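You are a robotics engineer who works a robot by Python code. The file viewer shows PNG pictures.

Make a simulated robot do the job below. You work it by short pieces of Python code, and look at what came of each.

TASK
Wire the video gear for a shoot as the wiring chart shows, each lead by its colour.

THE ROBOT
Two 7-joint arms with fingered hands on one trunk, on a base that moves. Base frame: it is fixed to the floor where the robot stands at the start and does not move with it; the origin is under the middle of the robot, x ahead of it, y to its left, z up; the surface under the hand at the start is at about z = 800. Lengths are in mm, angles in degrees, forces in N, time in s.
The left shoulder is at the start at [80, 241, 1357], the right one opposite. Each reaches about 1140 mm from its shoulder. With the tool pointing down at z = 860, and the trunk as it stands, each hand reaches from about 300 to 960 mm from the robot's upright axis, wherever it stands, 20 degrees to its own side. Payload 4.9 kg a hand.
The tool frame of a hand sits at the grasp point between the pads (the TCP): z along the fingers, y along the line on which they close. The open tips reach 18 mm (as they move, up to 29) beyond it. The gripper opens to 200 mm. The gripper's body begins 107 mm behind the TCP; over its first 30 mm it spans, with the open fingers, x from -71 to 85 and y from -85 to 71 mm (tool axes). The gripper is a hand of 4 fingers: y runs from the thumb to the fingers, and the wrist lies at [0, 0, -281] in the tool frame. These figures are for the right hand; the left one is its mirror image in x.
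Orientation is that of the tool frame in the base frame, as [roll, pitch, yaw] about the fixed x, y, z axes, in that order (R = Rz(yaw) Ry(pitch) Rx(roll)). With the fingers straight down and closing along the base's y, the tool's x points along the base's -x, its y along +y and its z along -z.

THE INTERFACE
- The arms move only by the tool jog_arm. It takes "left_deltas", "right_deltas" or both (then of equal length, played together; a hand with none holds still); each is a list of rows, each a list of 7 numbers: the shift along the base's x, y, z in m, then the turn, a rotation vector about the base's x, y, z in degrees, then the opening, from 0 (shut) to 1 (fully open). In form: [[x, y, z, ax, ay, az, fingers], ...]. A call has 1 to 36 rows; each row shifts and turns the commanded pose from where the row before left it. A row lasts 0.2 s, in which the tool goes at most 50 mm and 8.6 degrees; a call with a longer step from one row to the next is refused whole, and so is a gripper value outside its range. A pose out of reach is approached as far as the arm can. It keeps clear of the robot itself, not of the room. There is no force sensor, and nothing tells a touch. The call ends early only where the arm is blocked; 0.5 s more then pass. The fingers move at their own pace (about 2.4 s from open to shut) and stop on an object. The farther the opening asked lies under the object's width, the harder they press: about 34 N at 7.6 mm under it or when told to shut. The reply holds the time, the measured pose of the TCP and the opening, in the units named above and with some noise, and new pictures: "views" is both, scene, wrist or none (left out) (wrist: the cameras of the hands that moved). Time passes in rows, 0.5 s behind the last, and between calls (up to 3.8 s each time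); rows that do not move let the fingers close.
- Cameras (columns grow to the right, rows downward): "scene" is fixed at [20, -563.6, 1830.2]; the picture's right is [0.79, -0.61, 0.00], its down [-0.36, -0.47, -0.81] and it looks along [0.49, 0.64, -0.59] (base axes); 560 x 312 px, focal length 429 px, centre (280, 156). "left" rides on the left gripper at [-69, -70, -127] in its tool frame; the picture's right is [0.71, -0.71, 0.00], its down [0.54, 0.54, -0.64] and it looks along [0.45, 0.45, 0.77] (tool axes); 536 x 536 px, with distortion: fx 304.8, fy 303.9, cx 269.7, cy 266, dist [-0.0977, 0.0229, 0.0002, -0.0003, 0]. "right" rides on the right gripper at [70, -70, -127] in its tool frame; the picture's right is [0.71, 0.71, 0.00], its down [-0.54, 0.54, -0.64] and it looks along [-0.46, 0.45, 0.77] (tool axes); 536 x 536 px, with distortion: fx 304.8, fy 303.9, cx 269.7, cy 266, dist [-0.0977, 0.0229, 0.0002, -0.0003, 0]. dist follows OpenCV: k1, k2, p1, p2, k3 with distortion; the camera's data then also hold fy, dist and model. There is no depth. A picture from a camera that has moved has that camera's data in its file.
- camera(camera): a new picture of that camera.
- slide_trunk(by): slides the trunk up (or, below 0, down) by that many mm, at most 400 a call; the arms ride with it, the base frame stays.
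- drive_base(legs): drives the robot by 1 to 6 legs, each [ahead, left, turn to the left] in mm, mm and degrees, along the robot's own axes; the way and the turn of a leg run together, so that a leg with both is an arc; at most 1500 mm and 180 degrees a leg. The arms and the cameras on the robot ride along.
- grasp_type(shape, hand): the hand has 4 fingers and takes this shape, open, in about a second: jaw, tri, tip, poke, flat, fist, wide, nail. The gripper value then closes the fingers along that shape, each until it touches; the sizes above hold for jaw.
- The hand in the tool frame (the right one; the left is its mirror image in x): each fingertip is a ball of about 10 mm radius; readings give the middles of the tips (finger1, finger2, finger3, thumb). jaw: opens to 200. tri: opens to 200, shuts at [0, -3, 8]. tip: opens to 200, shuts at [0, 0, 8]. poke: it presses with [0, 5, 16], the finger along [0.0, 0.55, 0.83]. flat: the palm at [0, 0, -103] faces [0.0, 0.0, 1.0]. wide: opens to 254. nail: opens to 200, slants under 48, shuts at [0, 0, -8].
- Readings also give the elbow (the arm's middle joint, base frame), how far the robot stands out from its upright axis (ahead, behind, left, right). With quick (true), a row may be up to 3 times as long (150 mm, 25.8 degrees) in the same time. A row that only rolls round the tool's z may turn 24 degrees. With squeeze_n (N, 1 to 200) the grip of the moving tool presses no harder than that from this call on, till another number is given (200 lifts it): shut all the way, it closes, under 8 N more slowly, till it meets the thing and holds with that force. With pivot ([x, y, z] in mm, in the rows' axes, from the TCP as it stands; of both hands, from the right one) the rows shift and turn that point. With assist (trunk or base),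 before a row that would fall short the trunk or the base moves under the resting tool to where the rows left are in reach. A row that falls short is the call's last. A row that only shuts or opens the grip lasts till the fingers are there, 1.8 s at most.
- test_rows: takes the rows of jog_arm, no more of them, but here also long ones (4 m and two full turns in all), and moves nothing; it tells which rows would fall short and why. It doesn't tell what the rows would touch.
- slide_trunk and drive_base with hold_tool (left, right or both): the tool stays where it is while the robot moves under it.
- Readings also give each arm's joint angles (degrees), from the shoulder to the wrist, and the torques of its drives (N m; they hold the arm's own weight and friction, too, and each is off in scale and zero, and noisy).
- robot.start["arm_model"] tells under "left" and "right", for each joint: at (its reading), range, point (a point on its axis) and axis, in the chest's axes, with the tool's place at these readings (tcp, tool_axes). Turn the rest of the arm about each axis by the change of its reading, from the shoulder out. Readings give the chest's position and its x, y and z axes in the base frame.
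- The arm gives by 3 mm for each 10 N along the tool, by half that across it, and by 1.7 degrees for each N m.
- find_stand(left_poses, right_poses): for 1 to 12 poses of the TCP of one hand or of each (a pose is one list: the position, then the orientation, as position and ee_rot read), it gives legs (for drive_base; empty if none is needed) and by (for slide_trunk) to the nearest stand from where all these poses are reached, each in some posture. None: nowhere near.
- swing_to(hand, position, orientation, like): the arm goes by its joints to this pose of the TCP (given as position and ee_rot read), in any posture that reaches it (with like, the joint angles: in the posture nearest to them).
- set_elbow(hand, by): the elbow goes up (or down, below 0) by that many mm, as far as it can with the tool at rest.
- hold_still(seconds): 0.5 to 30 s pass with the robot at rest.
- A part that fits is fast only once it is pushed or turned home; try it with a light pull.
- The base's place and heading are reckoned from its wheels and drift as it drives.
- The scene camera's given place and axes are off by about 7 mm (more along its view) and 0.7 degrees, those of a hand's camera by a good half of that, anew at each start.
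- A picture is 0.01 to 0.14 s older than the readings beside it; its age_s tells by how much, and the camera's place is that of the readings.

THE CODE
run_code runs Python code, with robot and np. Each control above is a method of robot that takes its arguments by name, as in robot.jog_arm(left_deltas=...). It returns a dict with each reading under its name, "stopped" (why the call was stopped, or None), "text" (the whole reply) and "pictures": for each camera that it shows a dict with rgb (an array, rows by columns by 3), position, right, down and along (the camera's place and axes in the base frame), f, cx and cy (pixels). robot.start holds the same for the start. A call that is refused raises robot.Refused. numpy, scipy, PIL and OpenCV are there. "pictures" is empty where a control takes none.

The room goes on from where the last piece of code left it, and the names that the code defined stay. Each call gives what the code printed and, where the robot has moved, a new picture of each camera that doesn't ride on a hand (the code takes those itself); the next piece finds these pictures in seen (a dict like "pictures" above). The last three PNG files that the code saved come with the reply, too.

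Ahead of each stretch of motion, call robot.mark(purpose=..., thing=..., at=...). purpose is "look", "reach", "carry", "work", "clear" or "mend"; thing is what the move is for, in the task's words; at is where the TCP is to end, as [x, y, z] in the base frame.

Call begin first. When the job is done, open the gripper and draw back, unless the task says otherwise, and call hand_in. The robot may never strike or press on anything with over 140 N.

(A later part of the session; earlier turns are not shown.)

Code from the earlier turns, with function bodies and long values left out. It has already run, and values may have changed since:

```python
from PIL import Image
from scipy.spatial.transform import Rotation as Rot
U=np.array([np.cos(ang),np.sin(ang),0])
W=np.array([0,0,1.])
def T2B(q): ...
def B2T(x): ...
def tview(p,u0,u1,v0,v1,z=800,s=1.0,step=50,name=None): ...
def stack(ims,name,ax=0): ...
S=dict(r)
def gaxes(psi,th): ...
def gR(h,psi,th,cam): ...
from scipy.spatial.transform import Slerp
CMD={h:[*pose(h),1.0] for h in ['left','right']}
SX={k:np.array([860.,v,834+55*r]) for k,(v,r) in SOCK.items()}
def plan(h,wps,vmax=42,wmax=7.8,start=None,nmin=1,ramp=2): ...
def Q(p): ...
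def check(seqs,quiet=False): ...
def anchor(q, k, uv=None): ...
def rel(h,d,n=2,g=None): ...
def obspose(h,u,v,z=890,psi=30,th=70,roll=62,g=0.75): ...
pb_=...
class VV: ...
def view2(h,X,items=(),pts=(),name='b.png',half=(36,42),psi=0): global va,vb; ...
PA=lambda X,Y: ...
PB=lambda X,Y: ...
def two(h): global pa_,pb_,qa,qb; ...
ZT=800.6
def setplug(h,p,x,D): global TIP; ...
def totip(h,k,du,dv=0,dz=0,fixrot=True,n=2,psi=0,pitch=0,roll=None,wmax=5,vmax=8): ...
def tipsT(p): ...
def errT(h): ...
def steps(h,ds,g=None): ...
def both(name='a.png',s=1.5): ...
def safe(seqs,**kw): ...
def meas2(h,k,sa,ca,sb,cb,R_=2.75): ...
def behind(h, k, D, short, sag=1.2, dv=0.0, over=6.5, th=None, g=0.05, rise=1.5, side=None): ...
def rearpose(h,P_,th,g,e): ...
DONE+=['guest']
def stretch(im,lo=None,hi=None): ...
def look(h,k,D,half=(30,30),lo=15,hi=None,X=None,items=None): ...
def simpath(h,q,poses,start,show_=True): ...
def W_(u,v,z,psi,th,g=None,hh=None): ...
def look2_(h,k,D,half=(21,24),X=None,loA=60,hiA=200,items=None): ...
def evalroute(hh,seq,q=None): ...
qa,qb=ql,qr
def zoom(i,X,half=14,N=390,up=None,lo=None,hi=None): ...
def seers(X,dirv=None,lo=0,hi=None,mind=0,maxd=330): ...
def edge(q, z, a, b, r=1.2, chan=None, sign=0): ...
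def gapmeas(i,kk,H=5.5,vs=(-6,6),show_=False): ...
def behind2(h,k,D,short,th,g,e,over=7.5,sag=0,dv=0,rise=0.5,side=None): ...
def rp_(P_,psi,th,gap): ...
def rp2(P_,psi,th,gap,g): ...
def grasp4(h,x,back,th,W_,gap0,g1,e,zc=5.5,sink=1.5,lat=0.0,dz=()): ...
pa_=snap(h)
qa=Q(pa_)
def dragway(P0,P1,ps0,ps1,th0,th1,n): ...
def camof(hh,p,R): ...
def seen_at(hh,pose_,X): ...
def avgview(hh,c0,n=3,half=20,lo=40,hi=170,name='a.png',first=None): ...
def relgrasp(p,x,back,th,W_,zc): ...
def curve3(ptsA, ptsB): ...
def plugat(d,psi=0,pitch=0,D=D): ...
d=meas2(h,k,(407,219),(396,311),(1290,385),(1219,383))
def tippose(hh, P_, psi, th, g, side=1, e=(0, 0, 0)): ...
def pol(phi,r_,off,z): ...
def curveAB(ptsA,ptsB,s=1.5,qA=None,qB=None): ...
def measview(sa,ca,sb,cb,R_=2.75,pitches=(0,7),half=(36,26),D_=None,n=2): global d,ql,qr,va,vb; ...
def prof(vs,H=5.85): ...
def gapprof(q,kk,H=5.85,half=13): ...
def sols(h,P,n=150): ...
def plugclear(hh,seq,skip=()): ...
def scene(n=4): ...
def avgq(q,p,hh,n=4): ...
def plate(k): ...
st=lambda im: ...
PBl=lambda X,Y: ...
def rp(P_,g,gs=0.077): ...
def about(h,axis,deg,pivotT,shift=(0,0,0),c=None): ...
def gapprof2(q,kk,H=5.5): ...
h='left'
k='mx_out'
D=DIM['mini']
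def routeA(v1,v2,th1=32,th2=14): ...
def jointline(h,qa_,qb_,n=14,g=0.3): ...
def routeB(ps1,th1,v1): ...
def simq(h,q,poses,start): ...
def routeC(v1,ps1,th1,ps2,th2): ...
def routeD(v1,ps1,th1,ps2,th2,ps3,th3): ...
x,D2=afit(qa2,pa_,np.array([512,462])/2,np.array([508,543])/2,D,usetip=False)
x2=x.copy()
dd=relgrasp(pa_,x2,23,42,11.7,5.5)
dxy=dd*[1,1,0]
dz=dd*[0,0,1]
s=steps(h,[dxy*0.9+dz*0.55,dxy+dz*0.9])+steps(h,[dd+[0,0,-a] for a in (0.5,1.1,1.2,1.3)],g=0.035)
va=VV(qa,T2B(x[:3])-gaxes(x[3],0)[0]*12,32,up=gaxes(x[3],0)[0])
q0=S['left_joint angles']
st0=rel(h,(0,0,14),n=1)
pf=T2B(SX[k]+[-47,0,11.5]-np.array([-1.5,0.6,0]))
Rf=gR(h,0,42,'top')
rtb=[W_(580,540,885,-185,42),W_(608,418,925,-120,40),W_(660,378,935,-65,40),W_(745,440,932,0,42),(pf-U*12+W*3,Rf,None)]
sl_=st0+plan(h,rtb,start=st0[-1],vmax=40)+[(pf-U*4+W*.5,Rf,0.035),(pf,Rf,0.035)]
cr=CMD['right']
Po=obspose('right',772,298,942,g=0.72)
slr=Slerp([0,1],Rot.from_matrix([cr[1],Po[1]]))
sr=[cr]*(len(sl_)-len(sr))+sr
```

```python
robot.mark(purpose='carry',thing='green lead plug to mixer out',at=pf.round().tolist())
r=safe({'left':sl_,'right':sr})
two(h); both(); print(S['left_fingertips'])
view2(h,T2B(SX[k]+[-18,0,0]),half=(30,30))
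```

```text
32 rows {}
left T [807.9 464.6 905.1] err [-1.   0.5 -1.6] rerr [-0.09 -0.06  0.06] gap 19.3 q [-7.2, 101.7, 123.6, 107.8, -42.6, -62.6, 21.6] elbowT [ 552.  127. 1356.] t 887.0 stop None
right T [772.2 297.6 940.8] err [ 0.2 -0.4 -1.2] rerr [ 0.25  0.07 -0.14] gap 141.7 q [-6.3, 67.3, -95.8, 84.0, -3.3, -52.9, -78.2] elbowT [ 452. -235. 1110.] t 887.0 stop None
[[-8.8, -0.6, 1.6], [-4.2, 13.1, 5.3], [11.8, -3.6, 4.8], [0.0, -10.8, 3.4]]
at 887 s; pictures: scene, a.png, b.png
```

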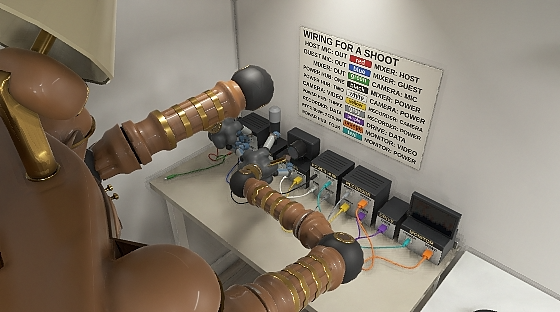

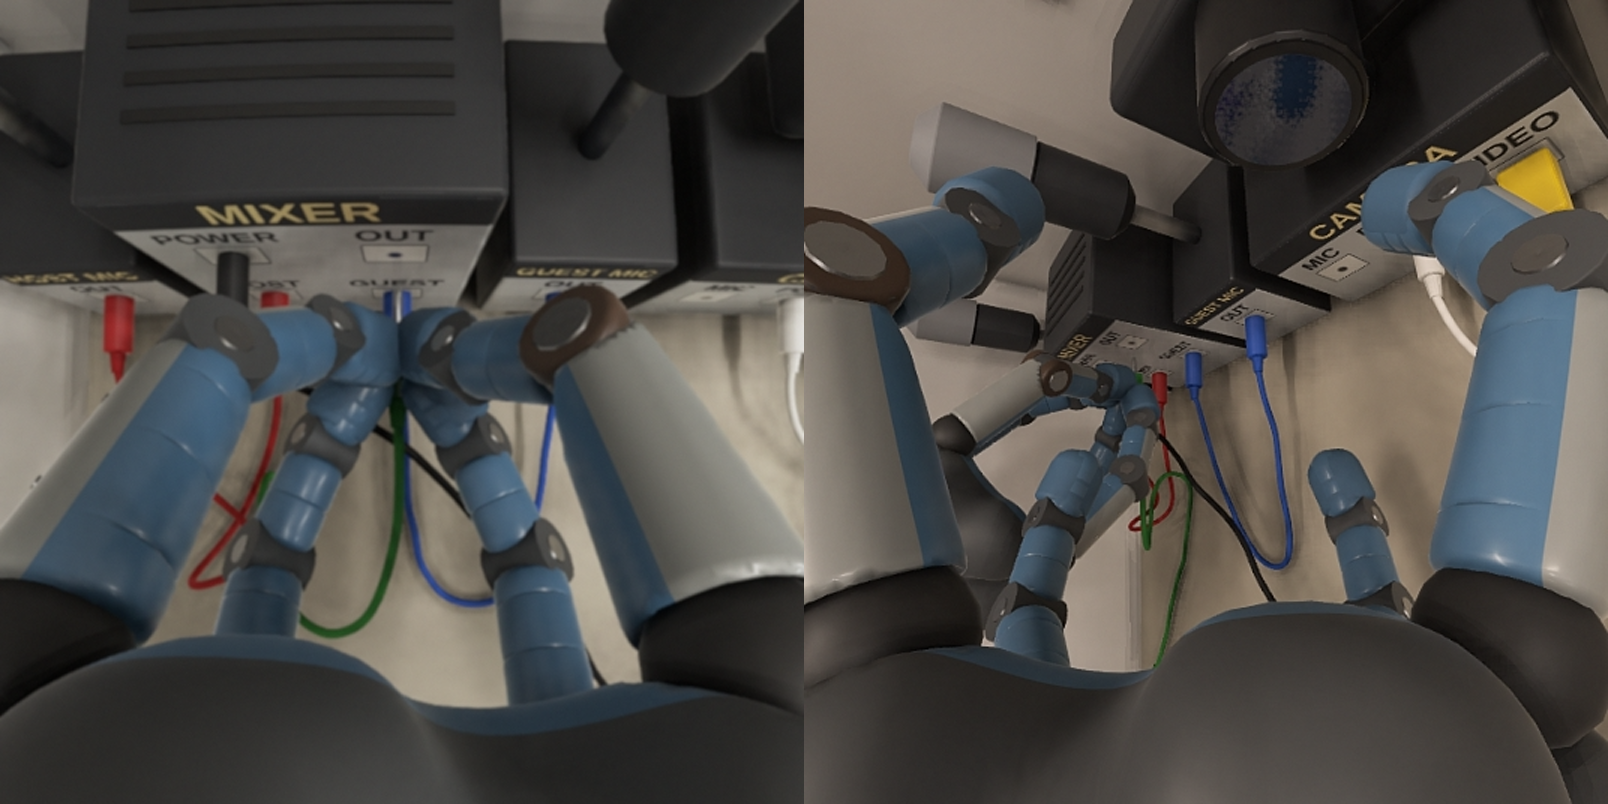

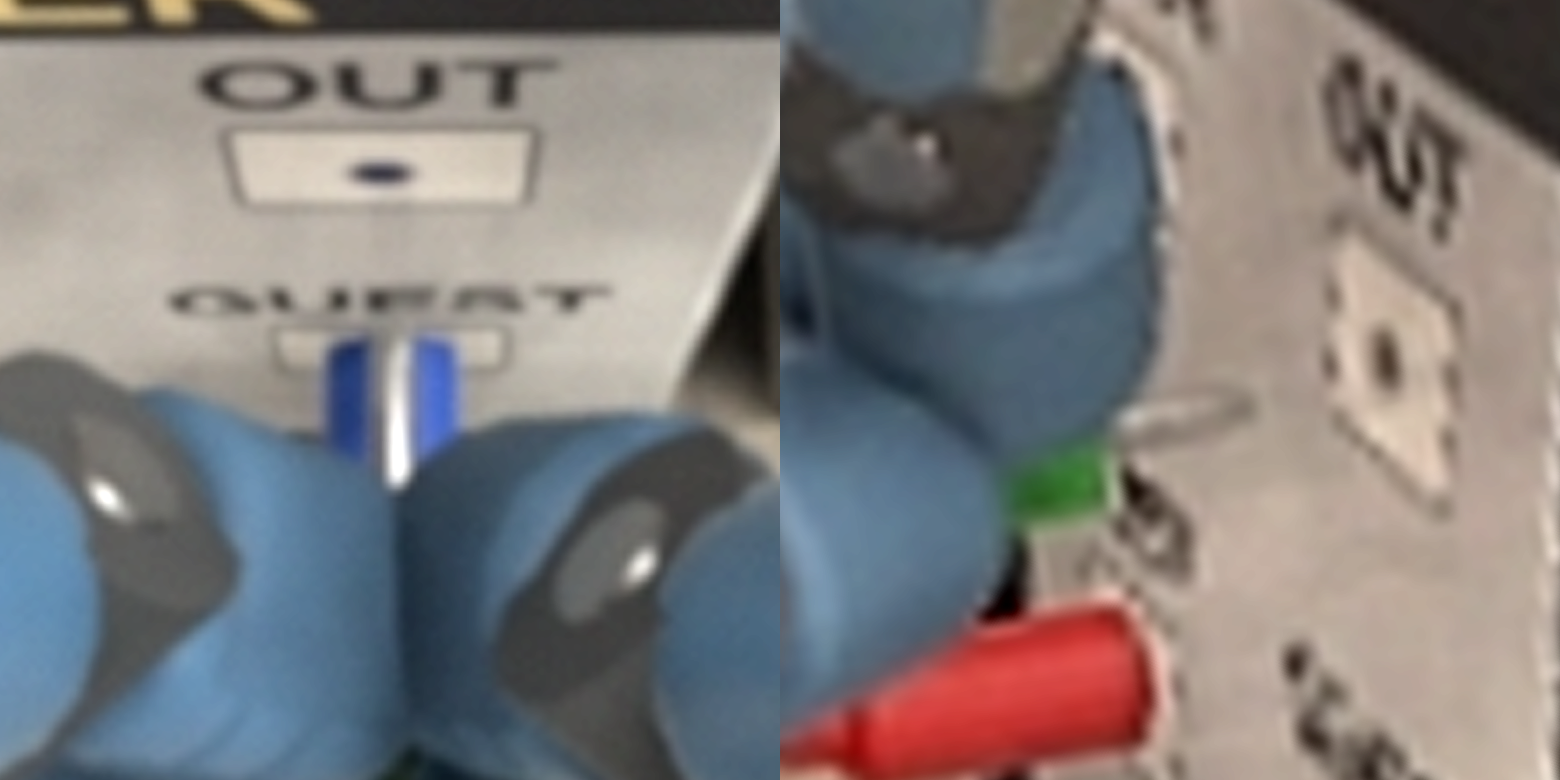

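```python
measview((382,172),(393,353),(1386,366),(1232,408),R_=1.75,pitches=(0,5),half=(36,20),D_=D,n=3)
```

```text
anchor mx_out [ 1.15 -0.46] 1.0
anchor mx_out [-0.46 -0.06] 1.0
tip-socket [-12.12  -0.97  -1.33] [array([ 0.3, -1. ]), array([0.1, 0.5])] tip-tcp [ 34.4  -0.9 -11.2]
anchor mx_out [ 1.15 -0.46] 1.0
anchor mx_out [-0.46 -0.06] 1.0
at 890 s; pictures: a.png
```

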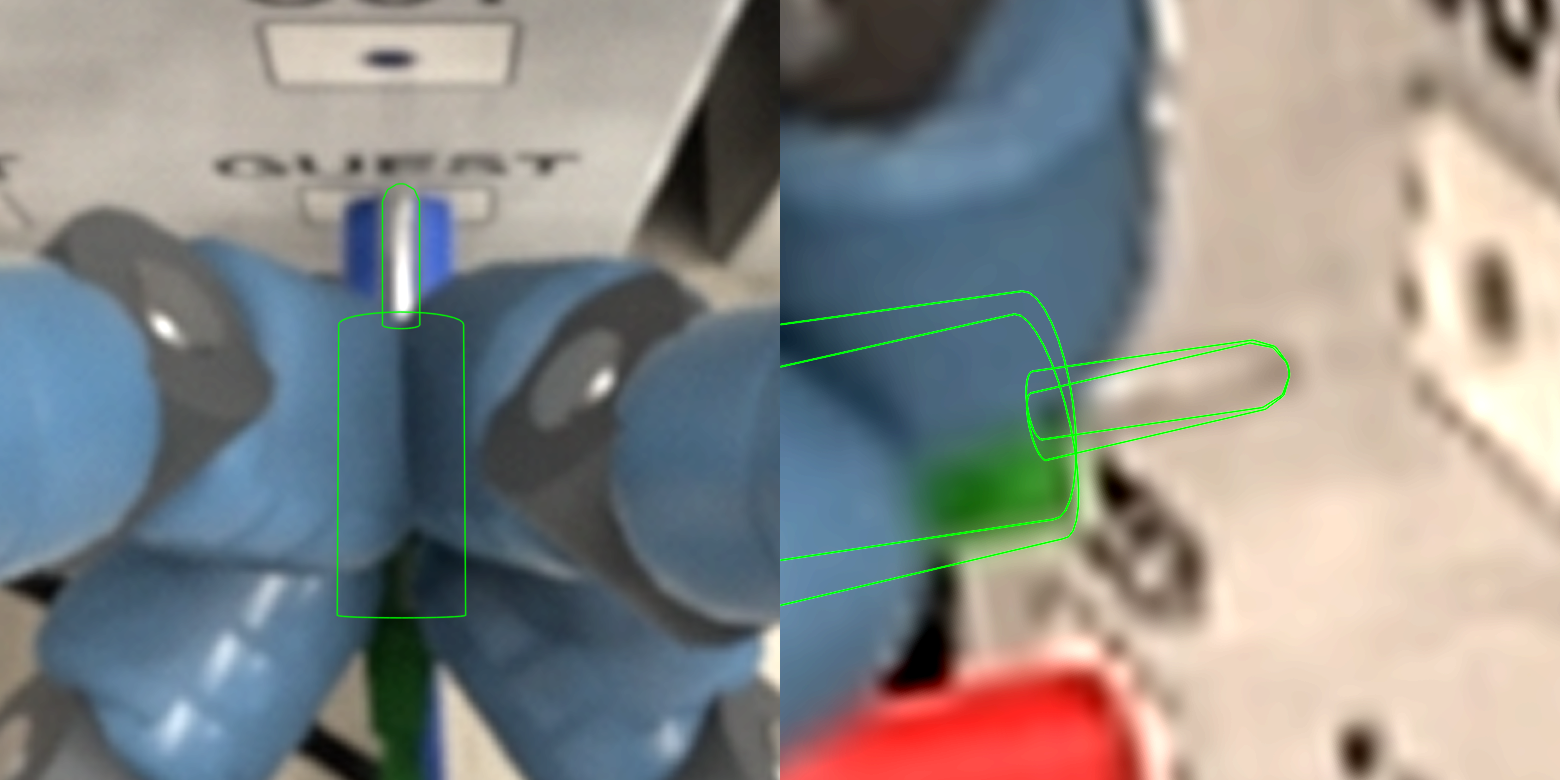

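```python
setplug(h,pa_,plugat(d,-0.3,3,D),D)
r=safe({h:totip(h,k,-1.6,0,0,psi=0,pitch=1,n=3)})
two(h); qa2=avgq(qa,pa_,'left',1); qb2=avgq(qb,pb_,'right',2)
va=VV(qa2,T2B(SX[k]+[-6,0,0]),14,up=gaxes(0,0)[0]); vb=VV(qb2,T2B(SX[k]+[-6,0,0]),14)
g3=vb.img(gain=False); stack([va.img(),stretch(g3,np.percentile(g3,15),np.percentile(g3,99))],'a.png',1); print(errT(h))
```

```text
3 rows {}
left T [819.2 464.9 908.3] err [-0.6 -0.  -0.9] rerr [0.14 0.09 0.24] gap 19.3 q [-7.1, 102.4, 123.4, 105.4, -46.4, -59.4, 25.0] elbowT [ 555.  128. 1363.] t 893.2 stop None
[-0.60543251 -0.00517869 -0.94626234]
at 894 s; pictures: scene, a.png
```

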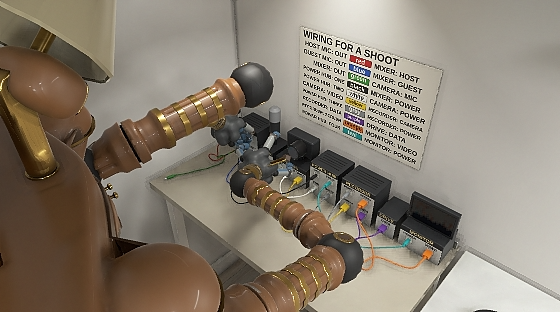

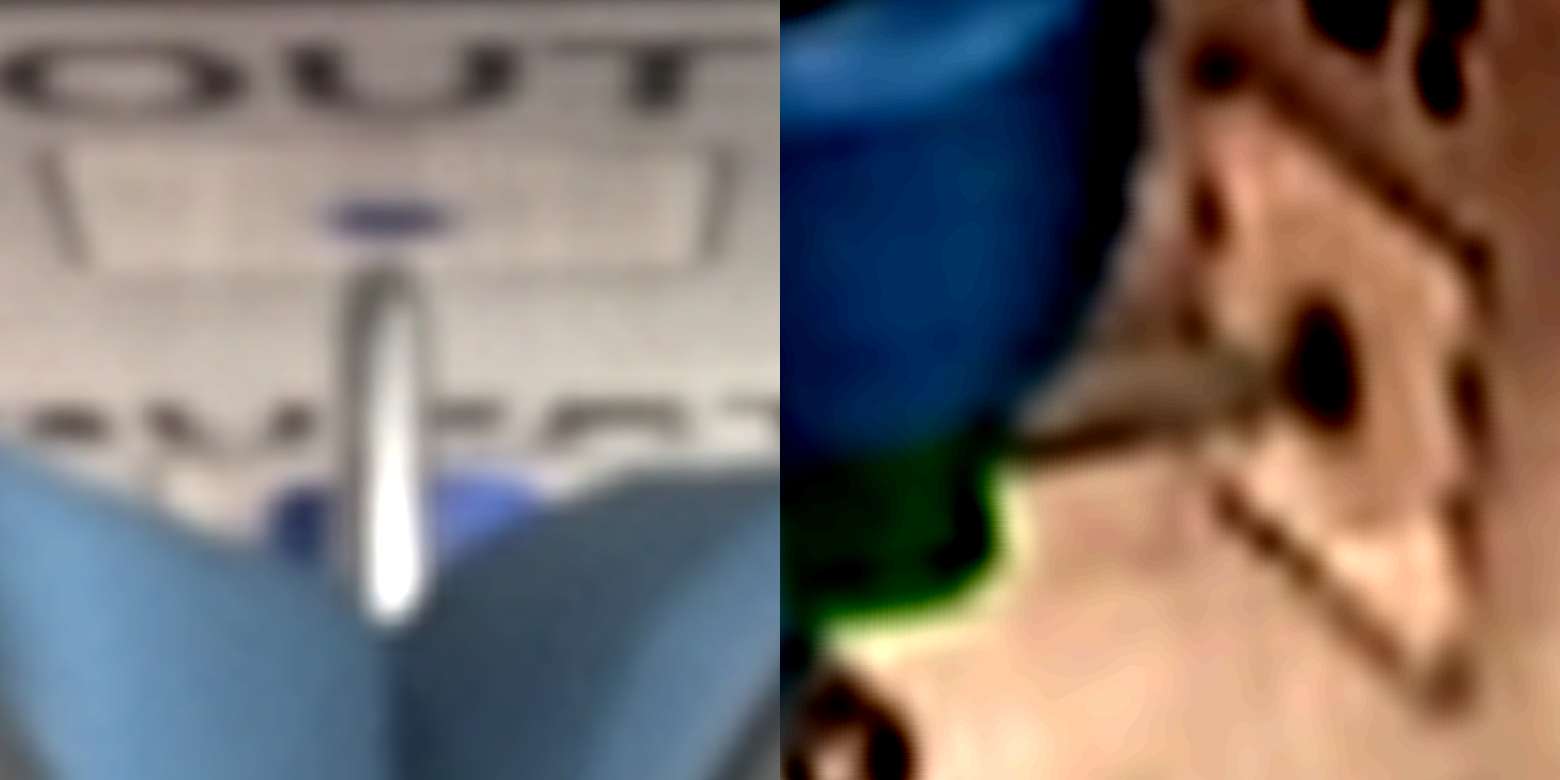

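```python
d=meas2(h,k,(390,218),(386,308),(1322,365),(1238,388),R_=1.75)
ql=anchor(qa2,k,PA(390,218)); qr=anchor(qb2,k,PB(1322,365))
its=[(plugat(np.array([-1.5,0,0.]),0,1,D),D),(np.r_[SX[k],0,0,0],dict(L=0.01,W=24,H=18.6,tL=0.01,tW=4.5,tH=4.5))]
va3=VV(ql,T2B(SX[k]+[-6,0,0]),14,up=gaxes(0,0)[0]); vb3=VV(qr,T2B(SX[k]+[-6,0,0]),14)
stack([va3.img(its),stretch(vb3.img(its,gain=False),np.percentile(g3,5),np.percentile(g3,99))],'a.png',1)
```

```text
anchor mx_out [-0.    0.65] 1.0
anchor mx_out [ 0.04 -0.05] 1.0
tip-socket [-1.48  0.15 -0.45] [array([ 0., -0.]), array([0., 0.])] tip-tcp [ 33.7  -0.  -13.5]
anchor mx_out [-0.    0.65] 1.0
anchor mx_out [ 0.04 -0.05] 1.0
at 894 s; pictures: a.png
```

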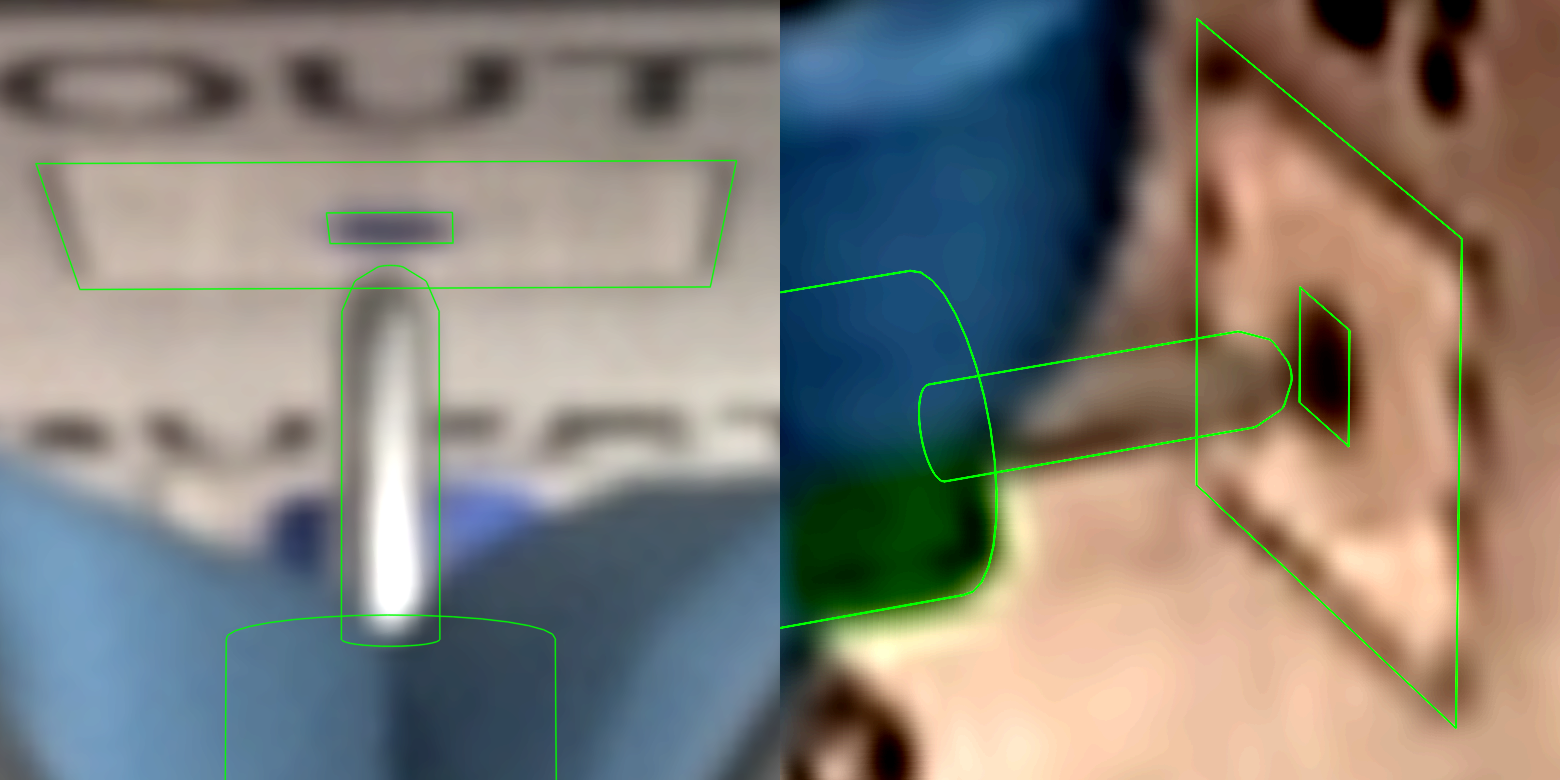

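```python
robot.mark(purpose='work',thing='green lead plug into mixer out',at=T2B([832,465,908]).round().tolist())
r=safe({h:steps(h,[(0.8,-0.1,0.25),(2.5,-0.1,0.25),(4.5,-0.1,0.25),(6.5,0,0.3)])})
look(h,k,D,half=(16,18),X=T2B(SX[k]+[-8,0,0]),items=[]); print(errT(h))
```

```text
4 rows {'dev': (5.2, ('left', 'mixer', 'tip', 3))}
left T [824.6 465.3 908.5] err [-1.6  0.5 -1. ] rerr [0.25 0.23 0.53] gap 19.3 q [-7.0, 102.3, 123.3, 104.5, -46.9, -58.9, 25.8] elbowT [ 555.  128. 1363.] t 895.2 stop None
[[-8.8, -0.6, 1.6], [-4.2, 13.1, 5.3], [13.4, -3.0, 3.6], [0.0, -10.8, 3.4]]
[[830.7, 471.2, 911.5], [823.0, 477.6, 900.5], [821.5, 453.7, 901.0], [832.8, 457.8, 910.7]]
[-1.64447735  0.47228202 -1.04626234]
at 895 s; pictures: scene, b.png
```

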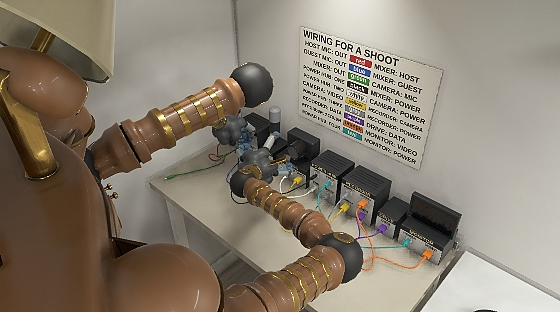

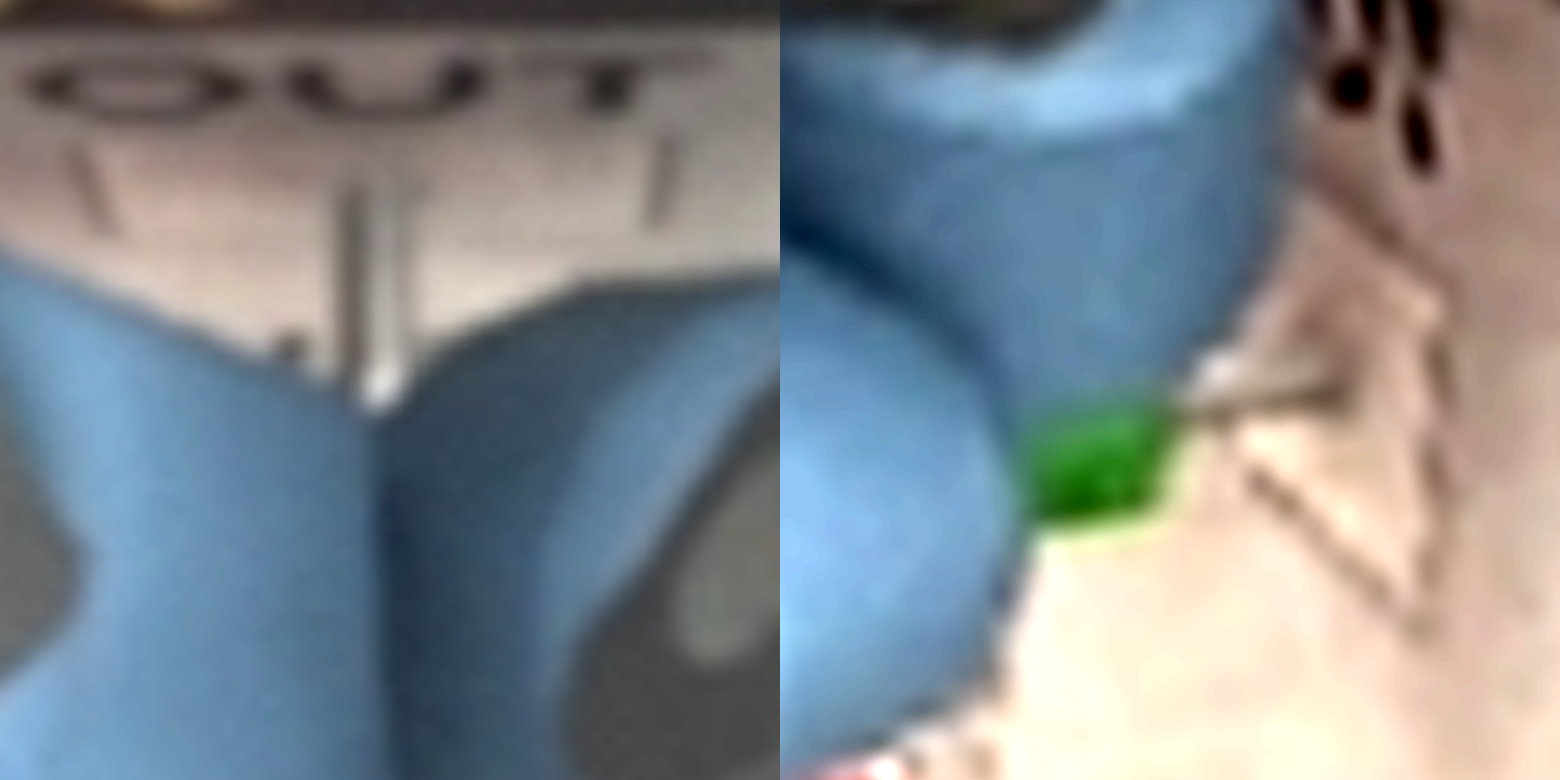

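```python
r=safe({h:steps(h,[(2.5,0.05,0.1),(5,0.1,0.25),(7.5,0.15,0.4)])})
look(h,k,D,half=(16,18),X=T2B(SX[k]+[-8,0,0]),items=[]); print(errT(h))
```

```text
3 rows {'dev': (-2.3, ('left', 'mixer', 'tip', 2))}
left T [828.9 464.9 909.1] err [-4.9 -0.1 -0.8] rerr [0.22 0.36 0.47] gap 19.3 q [-7.0, 102.2, 123.2, 103.6, -47.4, -58.4, 26.7] elbowT [ 554.  130. 1360.] t 898.4 stop None
[[-8.8, -0.6, 1.6], [-3.4, 12.8, 5.5], [13.4, -3.0, 3.6], [0.0, -10.8, 3.4]]
[[835.0, 470.8, 912.1], [827.2, 476.4, 900.7], [825.7, 453.3, 901.6], [837.1, 457.4, 911.3]]
[-4.85616053 -0.11399646 -0.84626234]
at 899 s; pictures: scene, b.png
```

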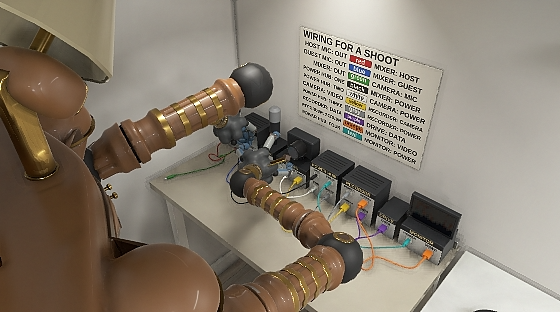

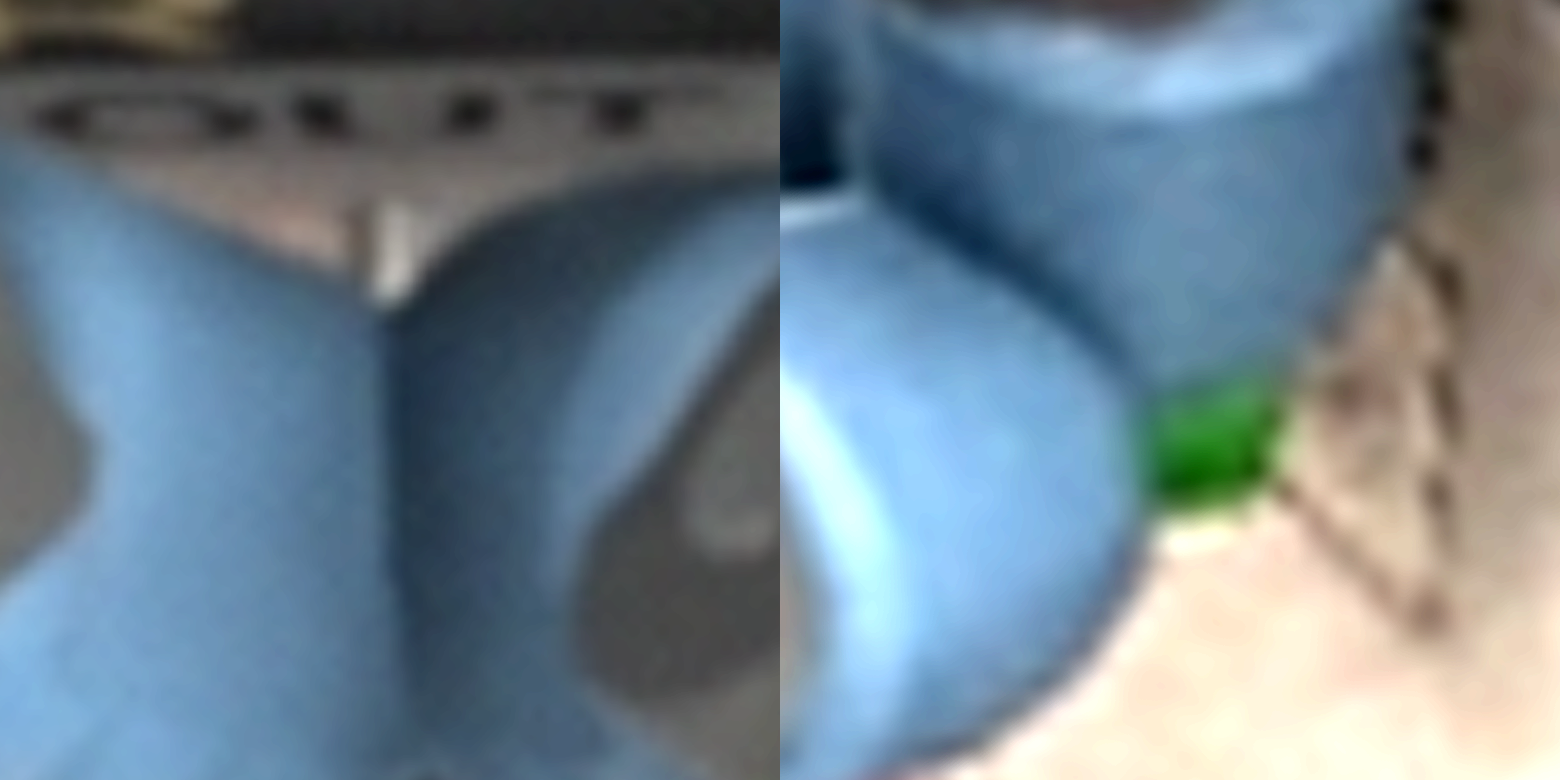

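```python
r=safe({h:steps(h,[(1.5,0.1,0.1),(3.0,0.2,0.2),(4.2,0.3,0.3)])})
look(h,k,D,half=(20,18),X=T2B(SX[k]+[-8,0,0]),items=[]); print(errT(h))
```

```text
3 rows {'dev': (-6.5, ('left', 'mixer', 'tip', 2))}
left T [831.8 465.7 909.2] err [-6.2  0.4 -1. ] rerr [0.14 0.42 0.27] gap 19.2 q [-6.8, 102.2, 123.1, 103.0, -48.1, -58.1, 27.4] elbowT [ 549.  132. 1362.] t 901.6 stop None
[[-8.8, -0.6, 1.6], [-3.4, 12.8, 5.5], [13.4, -3.0, 3.6], [-0.2, -10.7, 3.3]]
[[837.9, 471.6, 912.2], [830.1, 477.2, 900.8], [828.5, 454.1, 901.7], [839.9, 458.4, 911.5]]
[-6.17428686  0.40746816 -1.04626234]
at 902 s; pictures: scene, b.png
```

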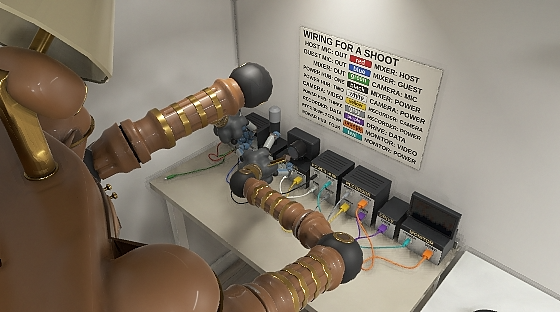

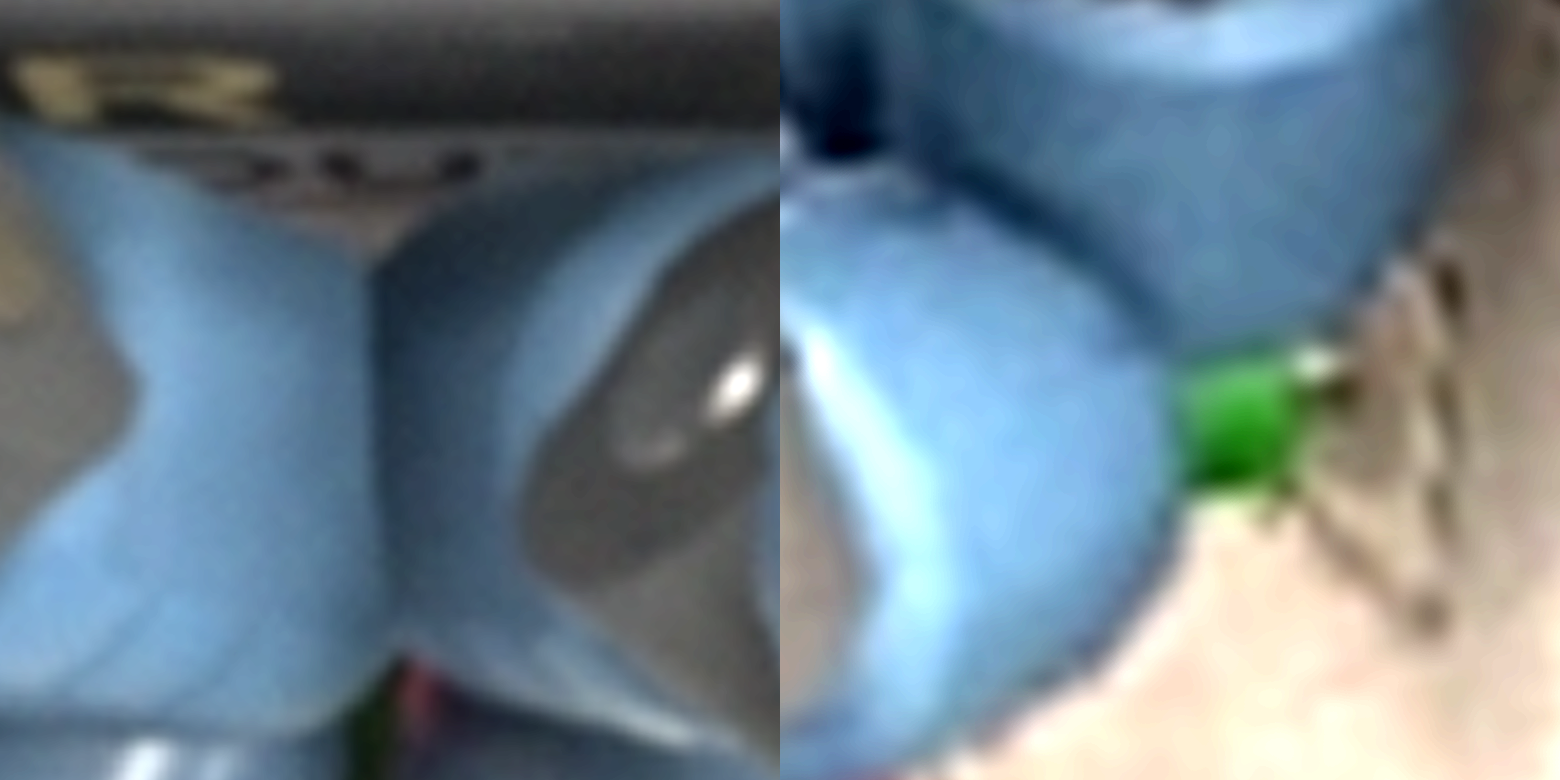

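```python
r=safe({h:steps(h,[(0.3,0,-0.9),(1.0,0,-1.7),(2.0,0.1,-2.0)])})
look(h,k,D,half=(20,18),X=T2B(SX[k]+[-8,0,0]),items=[]); print(errT(h))
```

```text
3 rows {'dev': (-8.5, ('left', 'mixer', 'tip', 2))}
left T [833.8 465.5 909.4] err [-6.2  0.1  1.2] rerr [0.06 0.48 0.27] gap 19.2 q [-6.7, 101.9, 123.2, 102.5, -48.1, -58.0, 27.6] elbowT [ 553.  131. 1357.] t 904.8 stop None
[[-8.8, -0.6, 1.6], [-3.4, 12.8, 5.5], [13.4, -3.0, 3.6], [-0.2, -10.7, 3.3]]
[[839.9, 471.3, 912.4], [832.1, 476.9, 900.9], [830.5, 453.9, 901.9], [841.9, 458.1, 911.7]]
[-6.18645011  0.06558995  1.15373766]
at 905 s; pictures: scene, b.png
```

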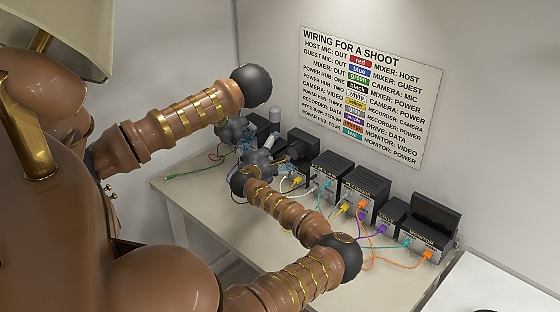

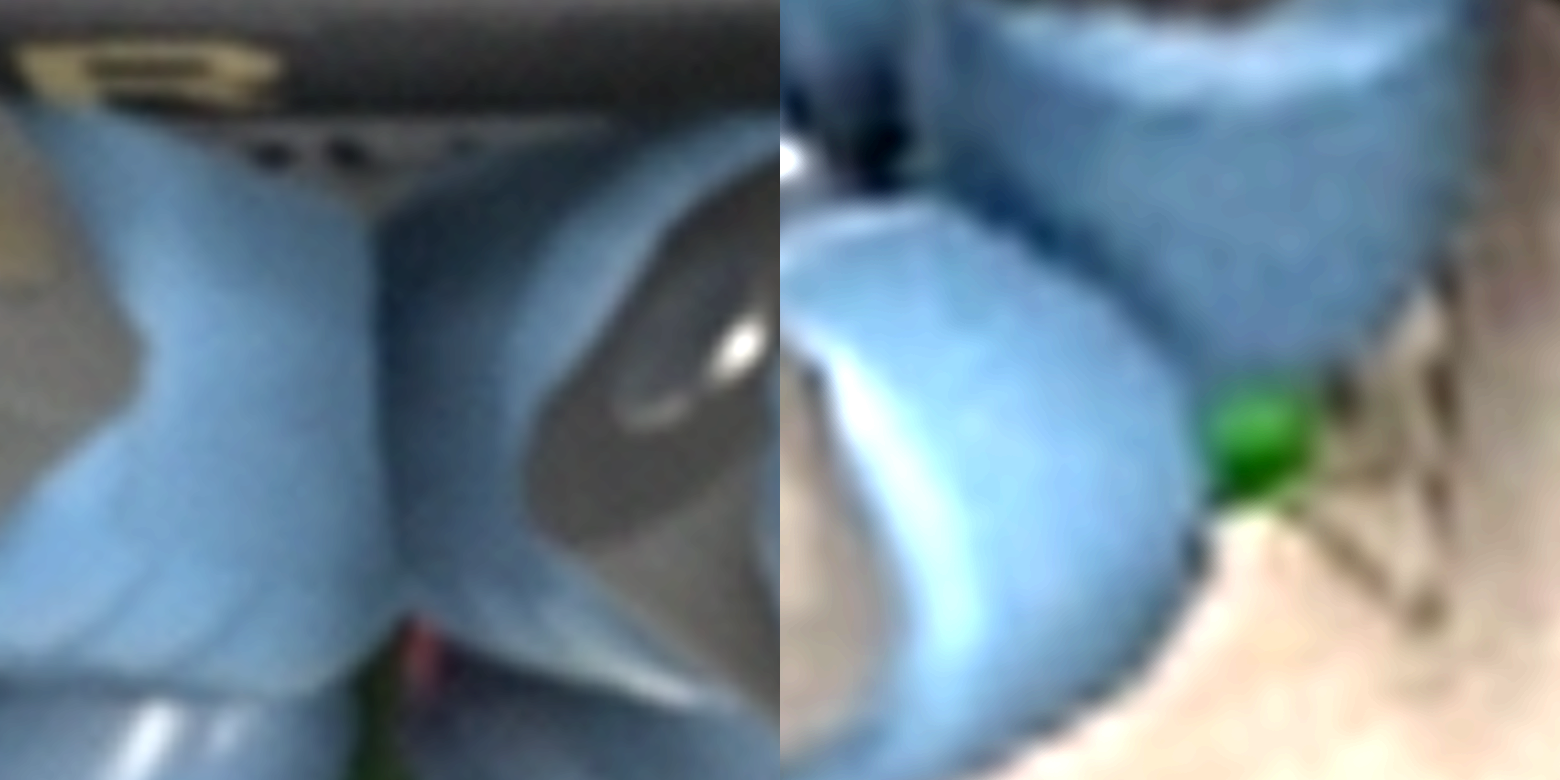

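```python
e0=np.array([-0.6,0.2,-0.5]); short=2.8; ut=SX[k][0]-short-D['L']; s0=SX[k]
s=steps(h,[(-5.5,-0.3,2.0),(-8.5,-0.3,5.0)])
s+=[rearpose(h,[ut-5,s0[1],s0[2]+9],45.5,0.11,e0),rearpose(h,[ut-12,s0[1],s0[2]+5.5],51,0.11,e0),rearpose(h,[ut-13,s0[1],s0[2]+1],56,0.11,e0)]
print([(B2T(a[0]).round(1).tolist(),a[2]) for a in s])
r=safe({h:s},squeeze_n=2)
look(h,k,D,half=(34,36),X=T2B(SX[k]+[-24,0,0]),items=[]); print(errT(h))
```

```text
[([834.5, 465.1, 910.2], 0.035), ([831.5, 465.1, 913.2], 0.035), ([824.9, 464.5, 920.9], 0.11), ([816.3, 464.5, 917.8], 0.11), ([813.8, 464.5, 913.5], 0.11)]
5 rows {'dev': (-3.0, ('left', 'mixer', 'tip', 0))}
left T [813.3 465.  912.3] err [-0.5  0.5 -1.2] rerr [0.06 0.29 0.22] gap 21.8 q [-5.9, 99.2, 126.9, 111.3, -25.2, -72.6, 10.8] elbowT [ 555.  133. 1334.] t 908.5 stop None
[[-21.1, 0.2, 8.8], [0.0, 20.6, 8.2], [21.1, 0.6, 8.1], [-0.5, -21.2, 7.9]]
[[828.8, 480.1, 919.6], [811.8, 479.5, 895.7], [811.4, 450.5, 895.0], [828.5, 450.4, 920.5]]
[-0.51884851  0.4898068  -1.20817905]
at 909 s; pictures: scene, b.png
```

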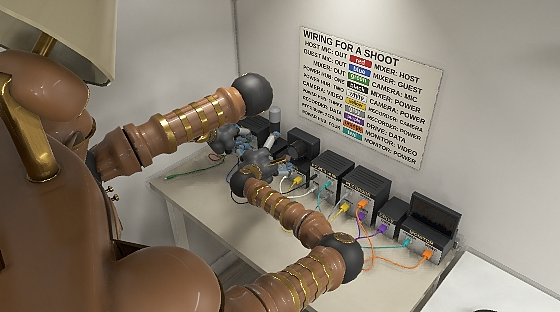

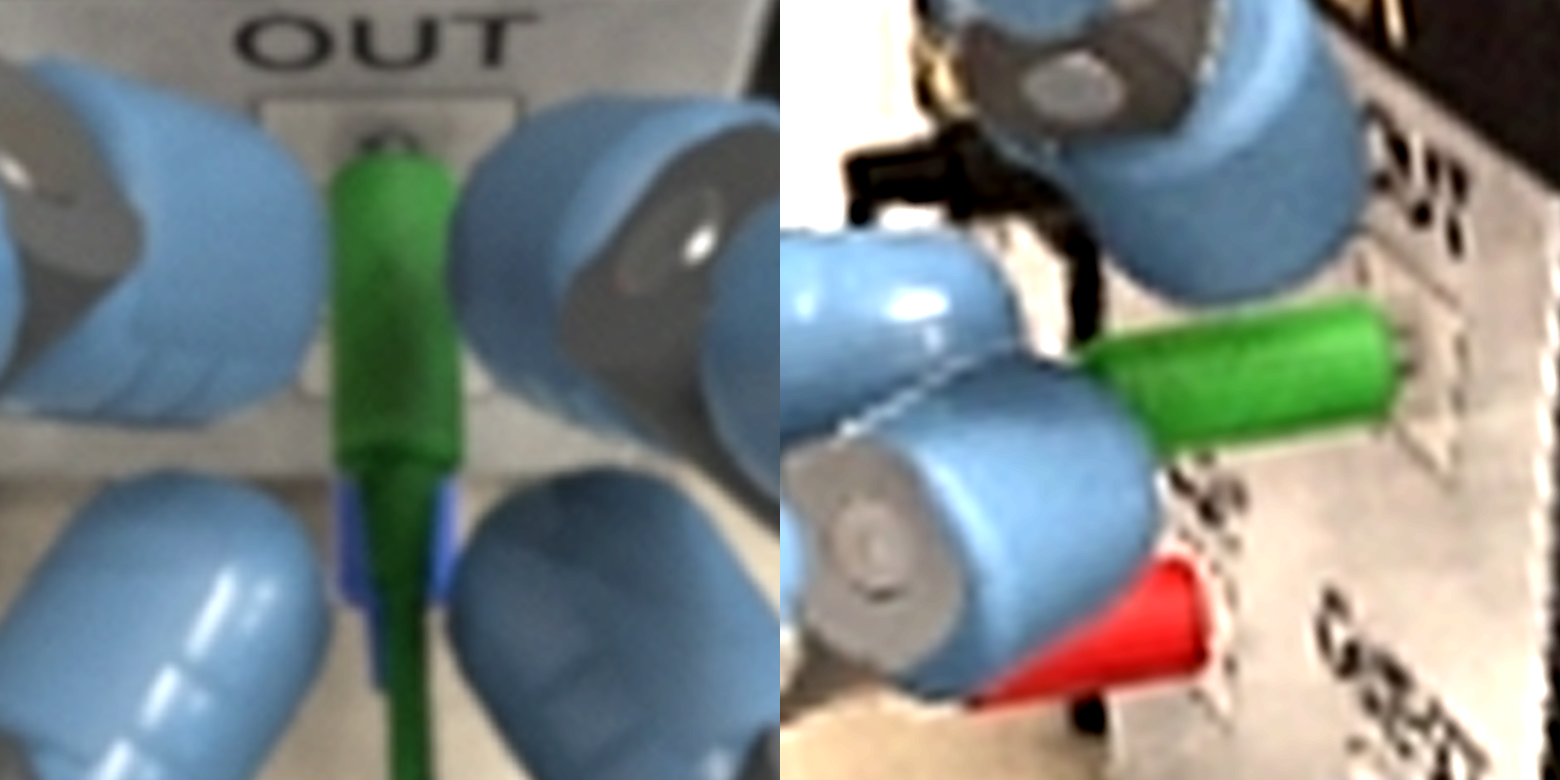

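```python
s=behind(h,k,D,2.7,sag=0.3,dv=-0.5,over=6.5,rise=0,g=0.025,side=0)
print([(B2T(a[0]).round(1).tolist(),a[2]) for a in s])
r=safe({h:s},squeeze_n=200)
look(h,k,D,half=(24,30),X=T2B(SX[k]+[-10,0,0]),items=[]); print(errT(h))
Image.fromarray(gapprof(Q(pa_),k)).save('a.png')
```

```text
[([811.4, 463.7, 907.9], 0.025), ([812.4, 463.7, 907.9], 0.025), ([816.7, 463.7, 907.9], 0.025), ([819.5, 463.7, 907.9], 0.025), ([822.3, 463.7, 907.9], 0.025), ([825.1, 463.7, 907.9], 0.025)]
6 rows {'dev': (7.3, ('left', 'mixer', 'tip', 5))}
left T [822.  463.6 905.9] err [-3.1 -0.1 -2. ] rerr [-0.    0.79  0.41] gap 4.7 q [-5.5, 98.6, 127.5, 109.4, -25.2, -71.1, 11.3] elbowT [ 560.  137. 1326.] t 910.2 stop None
[[-12.1, 0.6, 8.3], [-0.4, 14.8, 8.6], [15.3, -0.4, 10.3], [-0.2, -12.5, 8.9]]
[[833.4, 472.6, 907.8], [823.2, 474.3, 892.6], [824.5, 452.5, 891.4], [834.5, 454.9, 908.2]]
[-3.14521313 -0.11968921 -2.03350435]
at 910 s; pictures: scene, b.png, a.png
```

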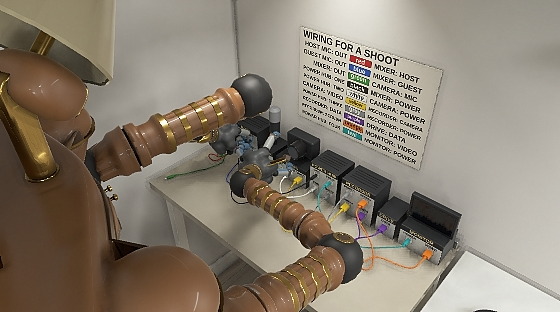

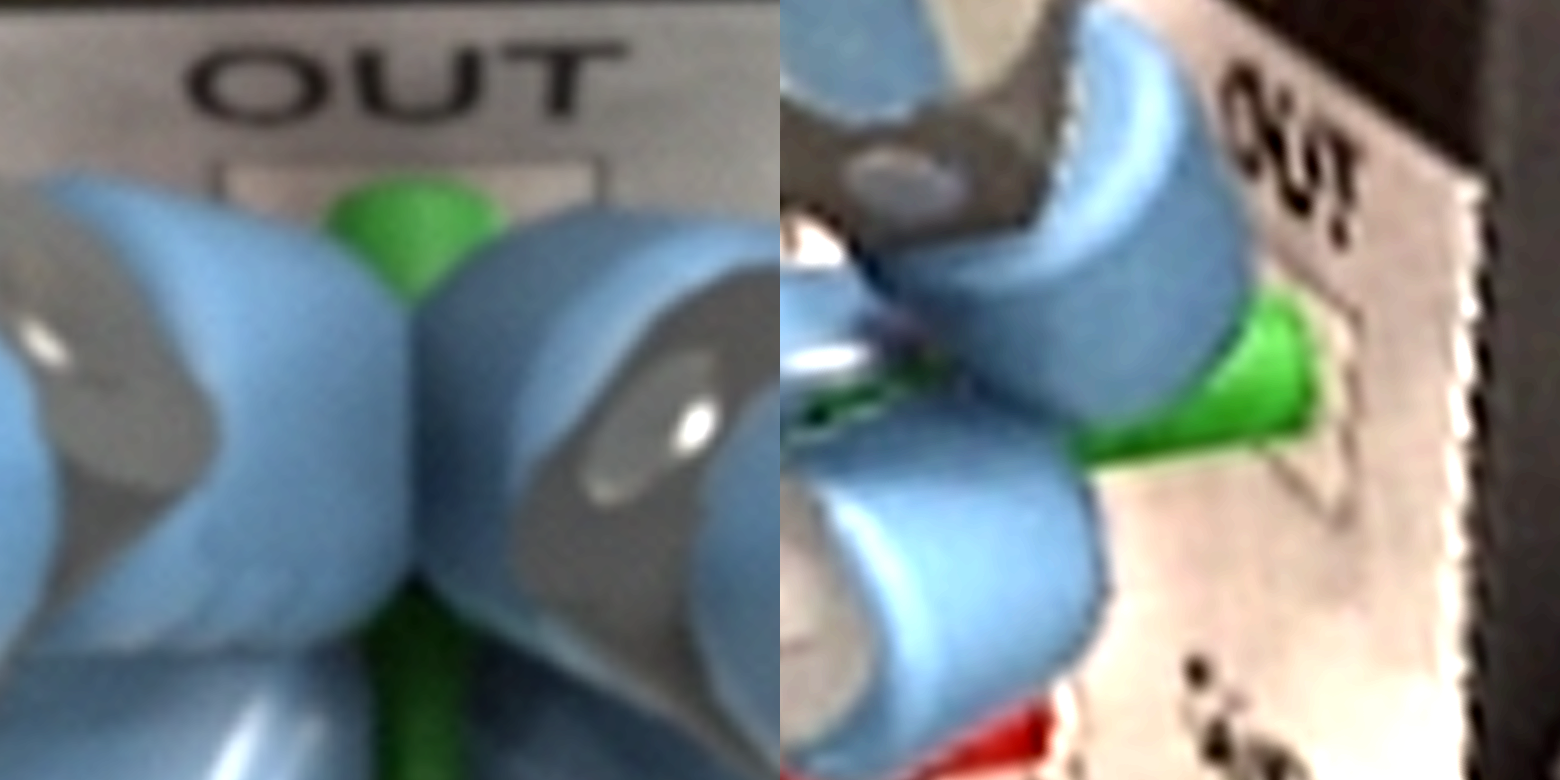

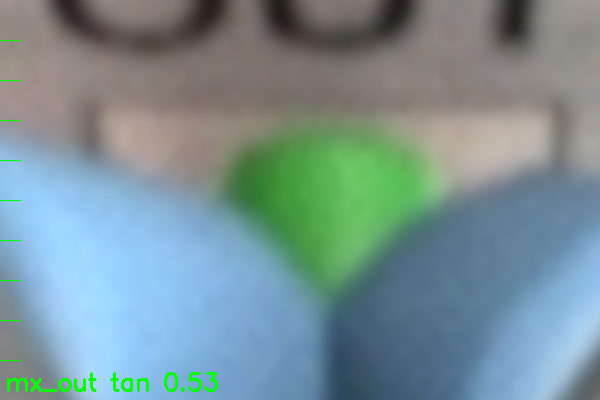

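```python
DONE.append('mx_out')
robot.mark(purpose='clear',thing='green lead plug at mixer out',at=T2B([790,462,945]).round().tolist())
c=CMD[h]; R42=gR(h,0,42,'top'); sl=Slerp([0,1],Rot.from_matrix([c[1],R42]))
r=safe({h:steps(h,[(-4,0,0.5),(-8,0,1.0)])},squeeze_n=4)
c=CMD[h]
s=[(c[0]+T2B([-3,0,2]),c[1],0.12),(c[0]+T2B([-7,0,10]),sl(0.25).as_matrix(),0.17),(c[0]+T2B([-15,0,24]),sl(0.6).as_matrix(),0.2),(c[0]+T2B([-28,-1,38]),R42,0.24)]
r=safe({h:s},squeeze_n=4)
two(h); both('b.png'); qs_=scene(3); tview(qs_,470,860,200,670,ZT+5,2.5,50,'a.png')
Image.fromarray(gapprof(Q(pa_),k)).save('c.png')
```

```text
2 rows {}
left T [818.5 462.5 907.7] err [ 1.3 -1.1 -1.2] rerr [-0.07  0.46  0.28] gap 4.8 q [-5.9, 98.6, 127.4, 110.3, -24.6, -72.0, 10.8] elbowT [ 561.  136. 1331.] t 911.1 stop None
4 rows {}
left T [788.9 460.9 946.2] err [-0.3 -1.8 -0.7] rerr [-0.07  0.14  0.36] gap 45.7 q [-8.6, 105.9, 121.3, 112.7, -45.9, -64.0, 21.4] elbowT [ 546.  119. 1390.] t 912.4 stop None
at 912 s; pictures: scene, b.png, a.png, c.png
```

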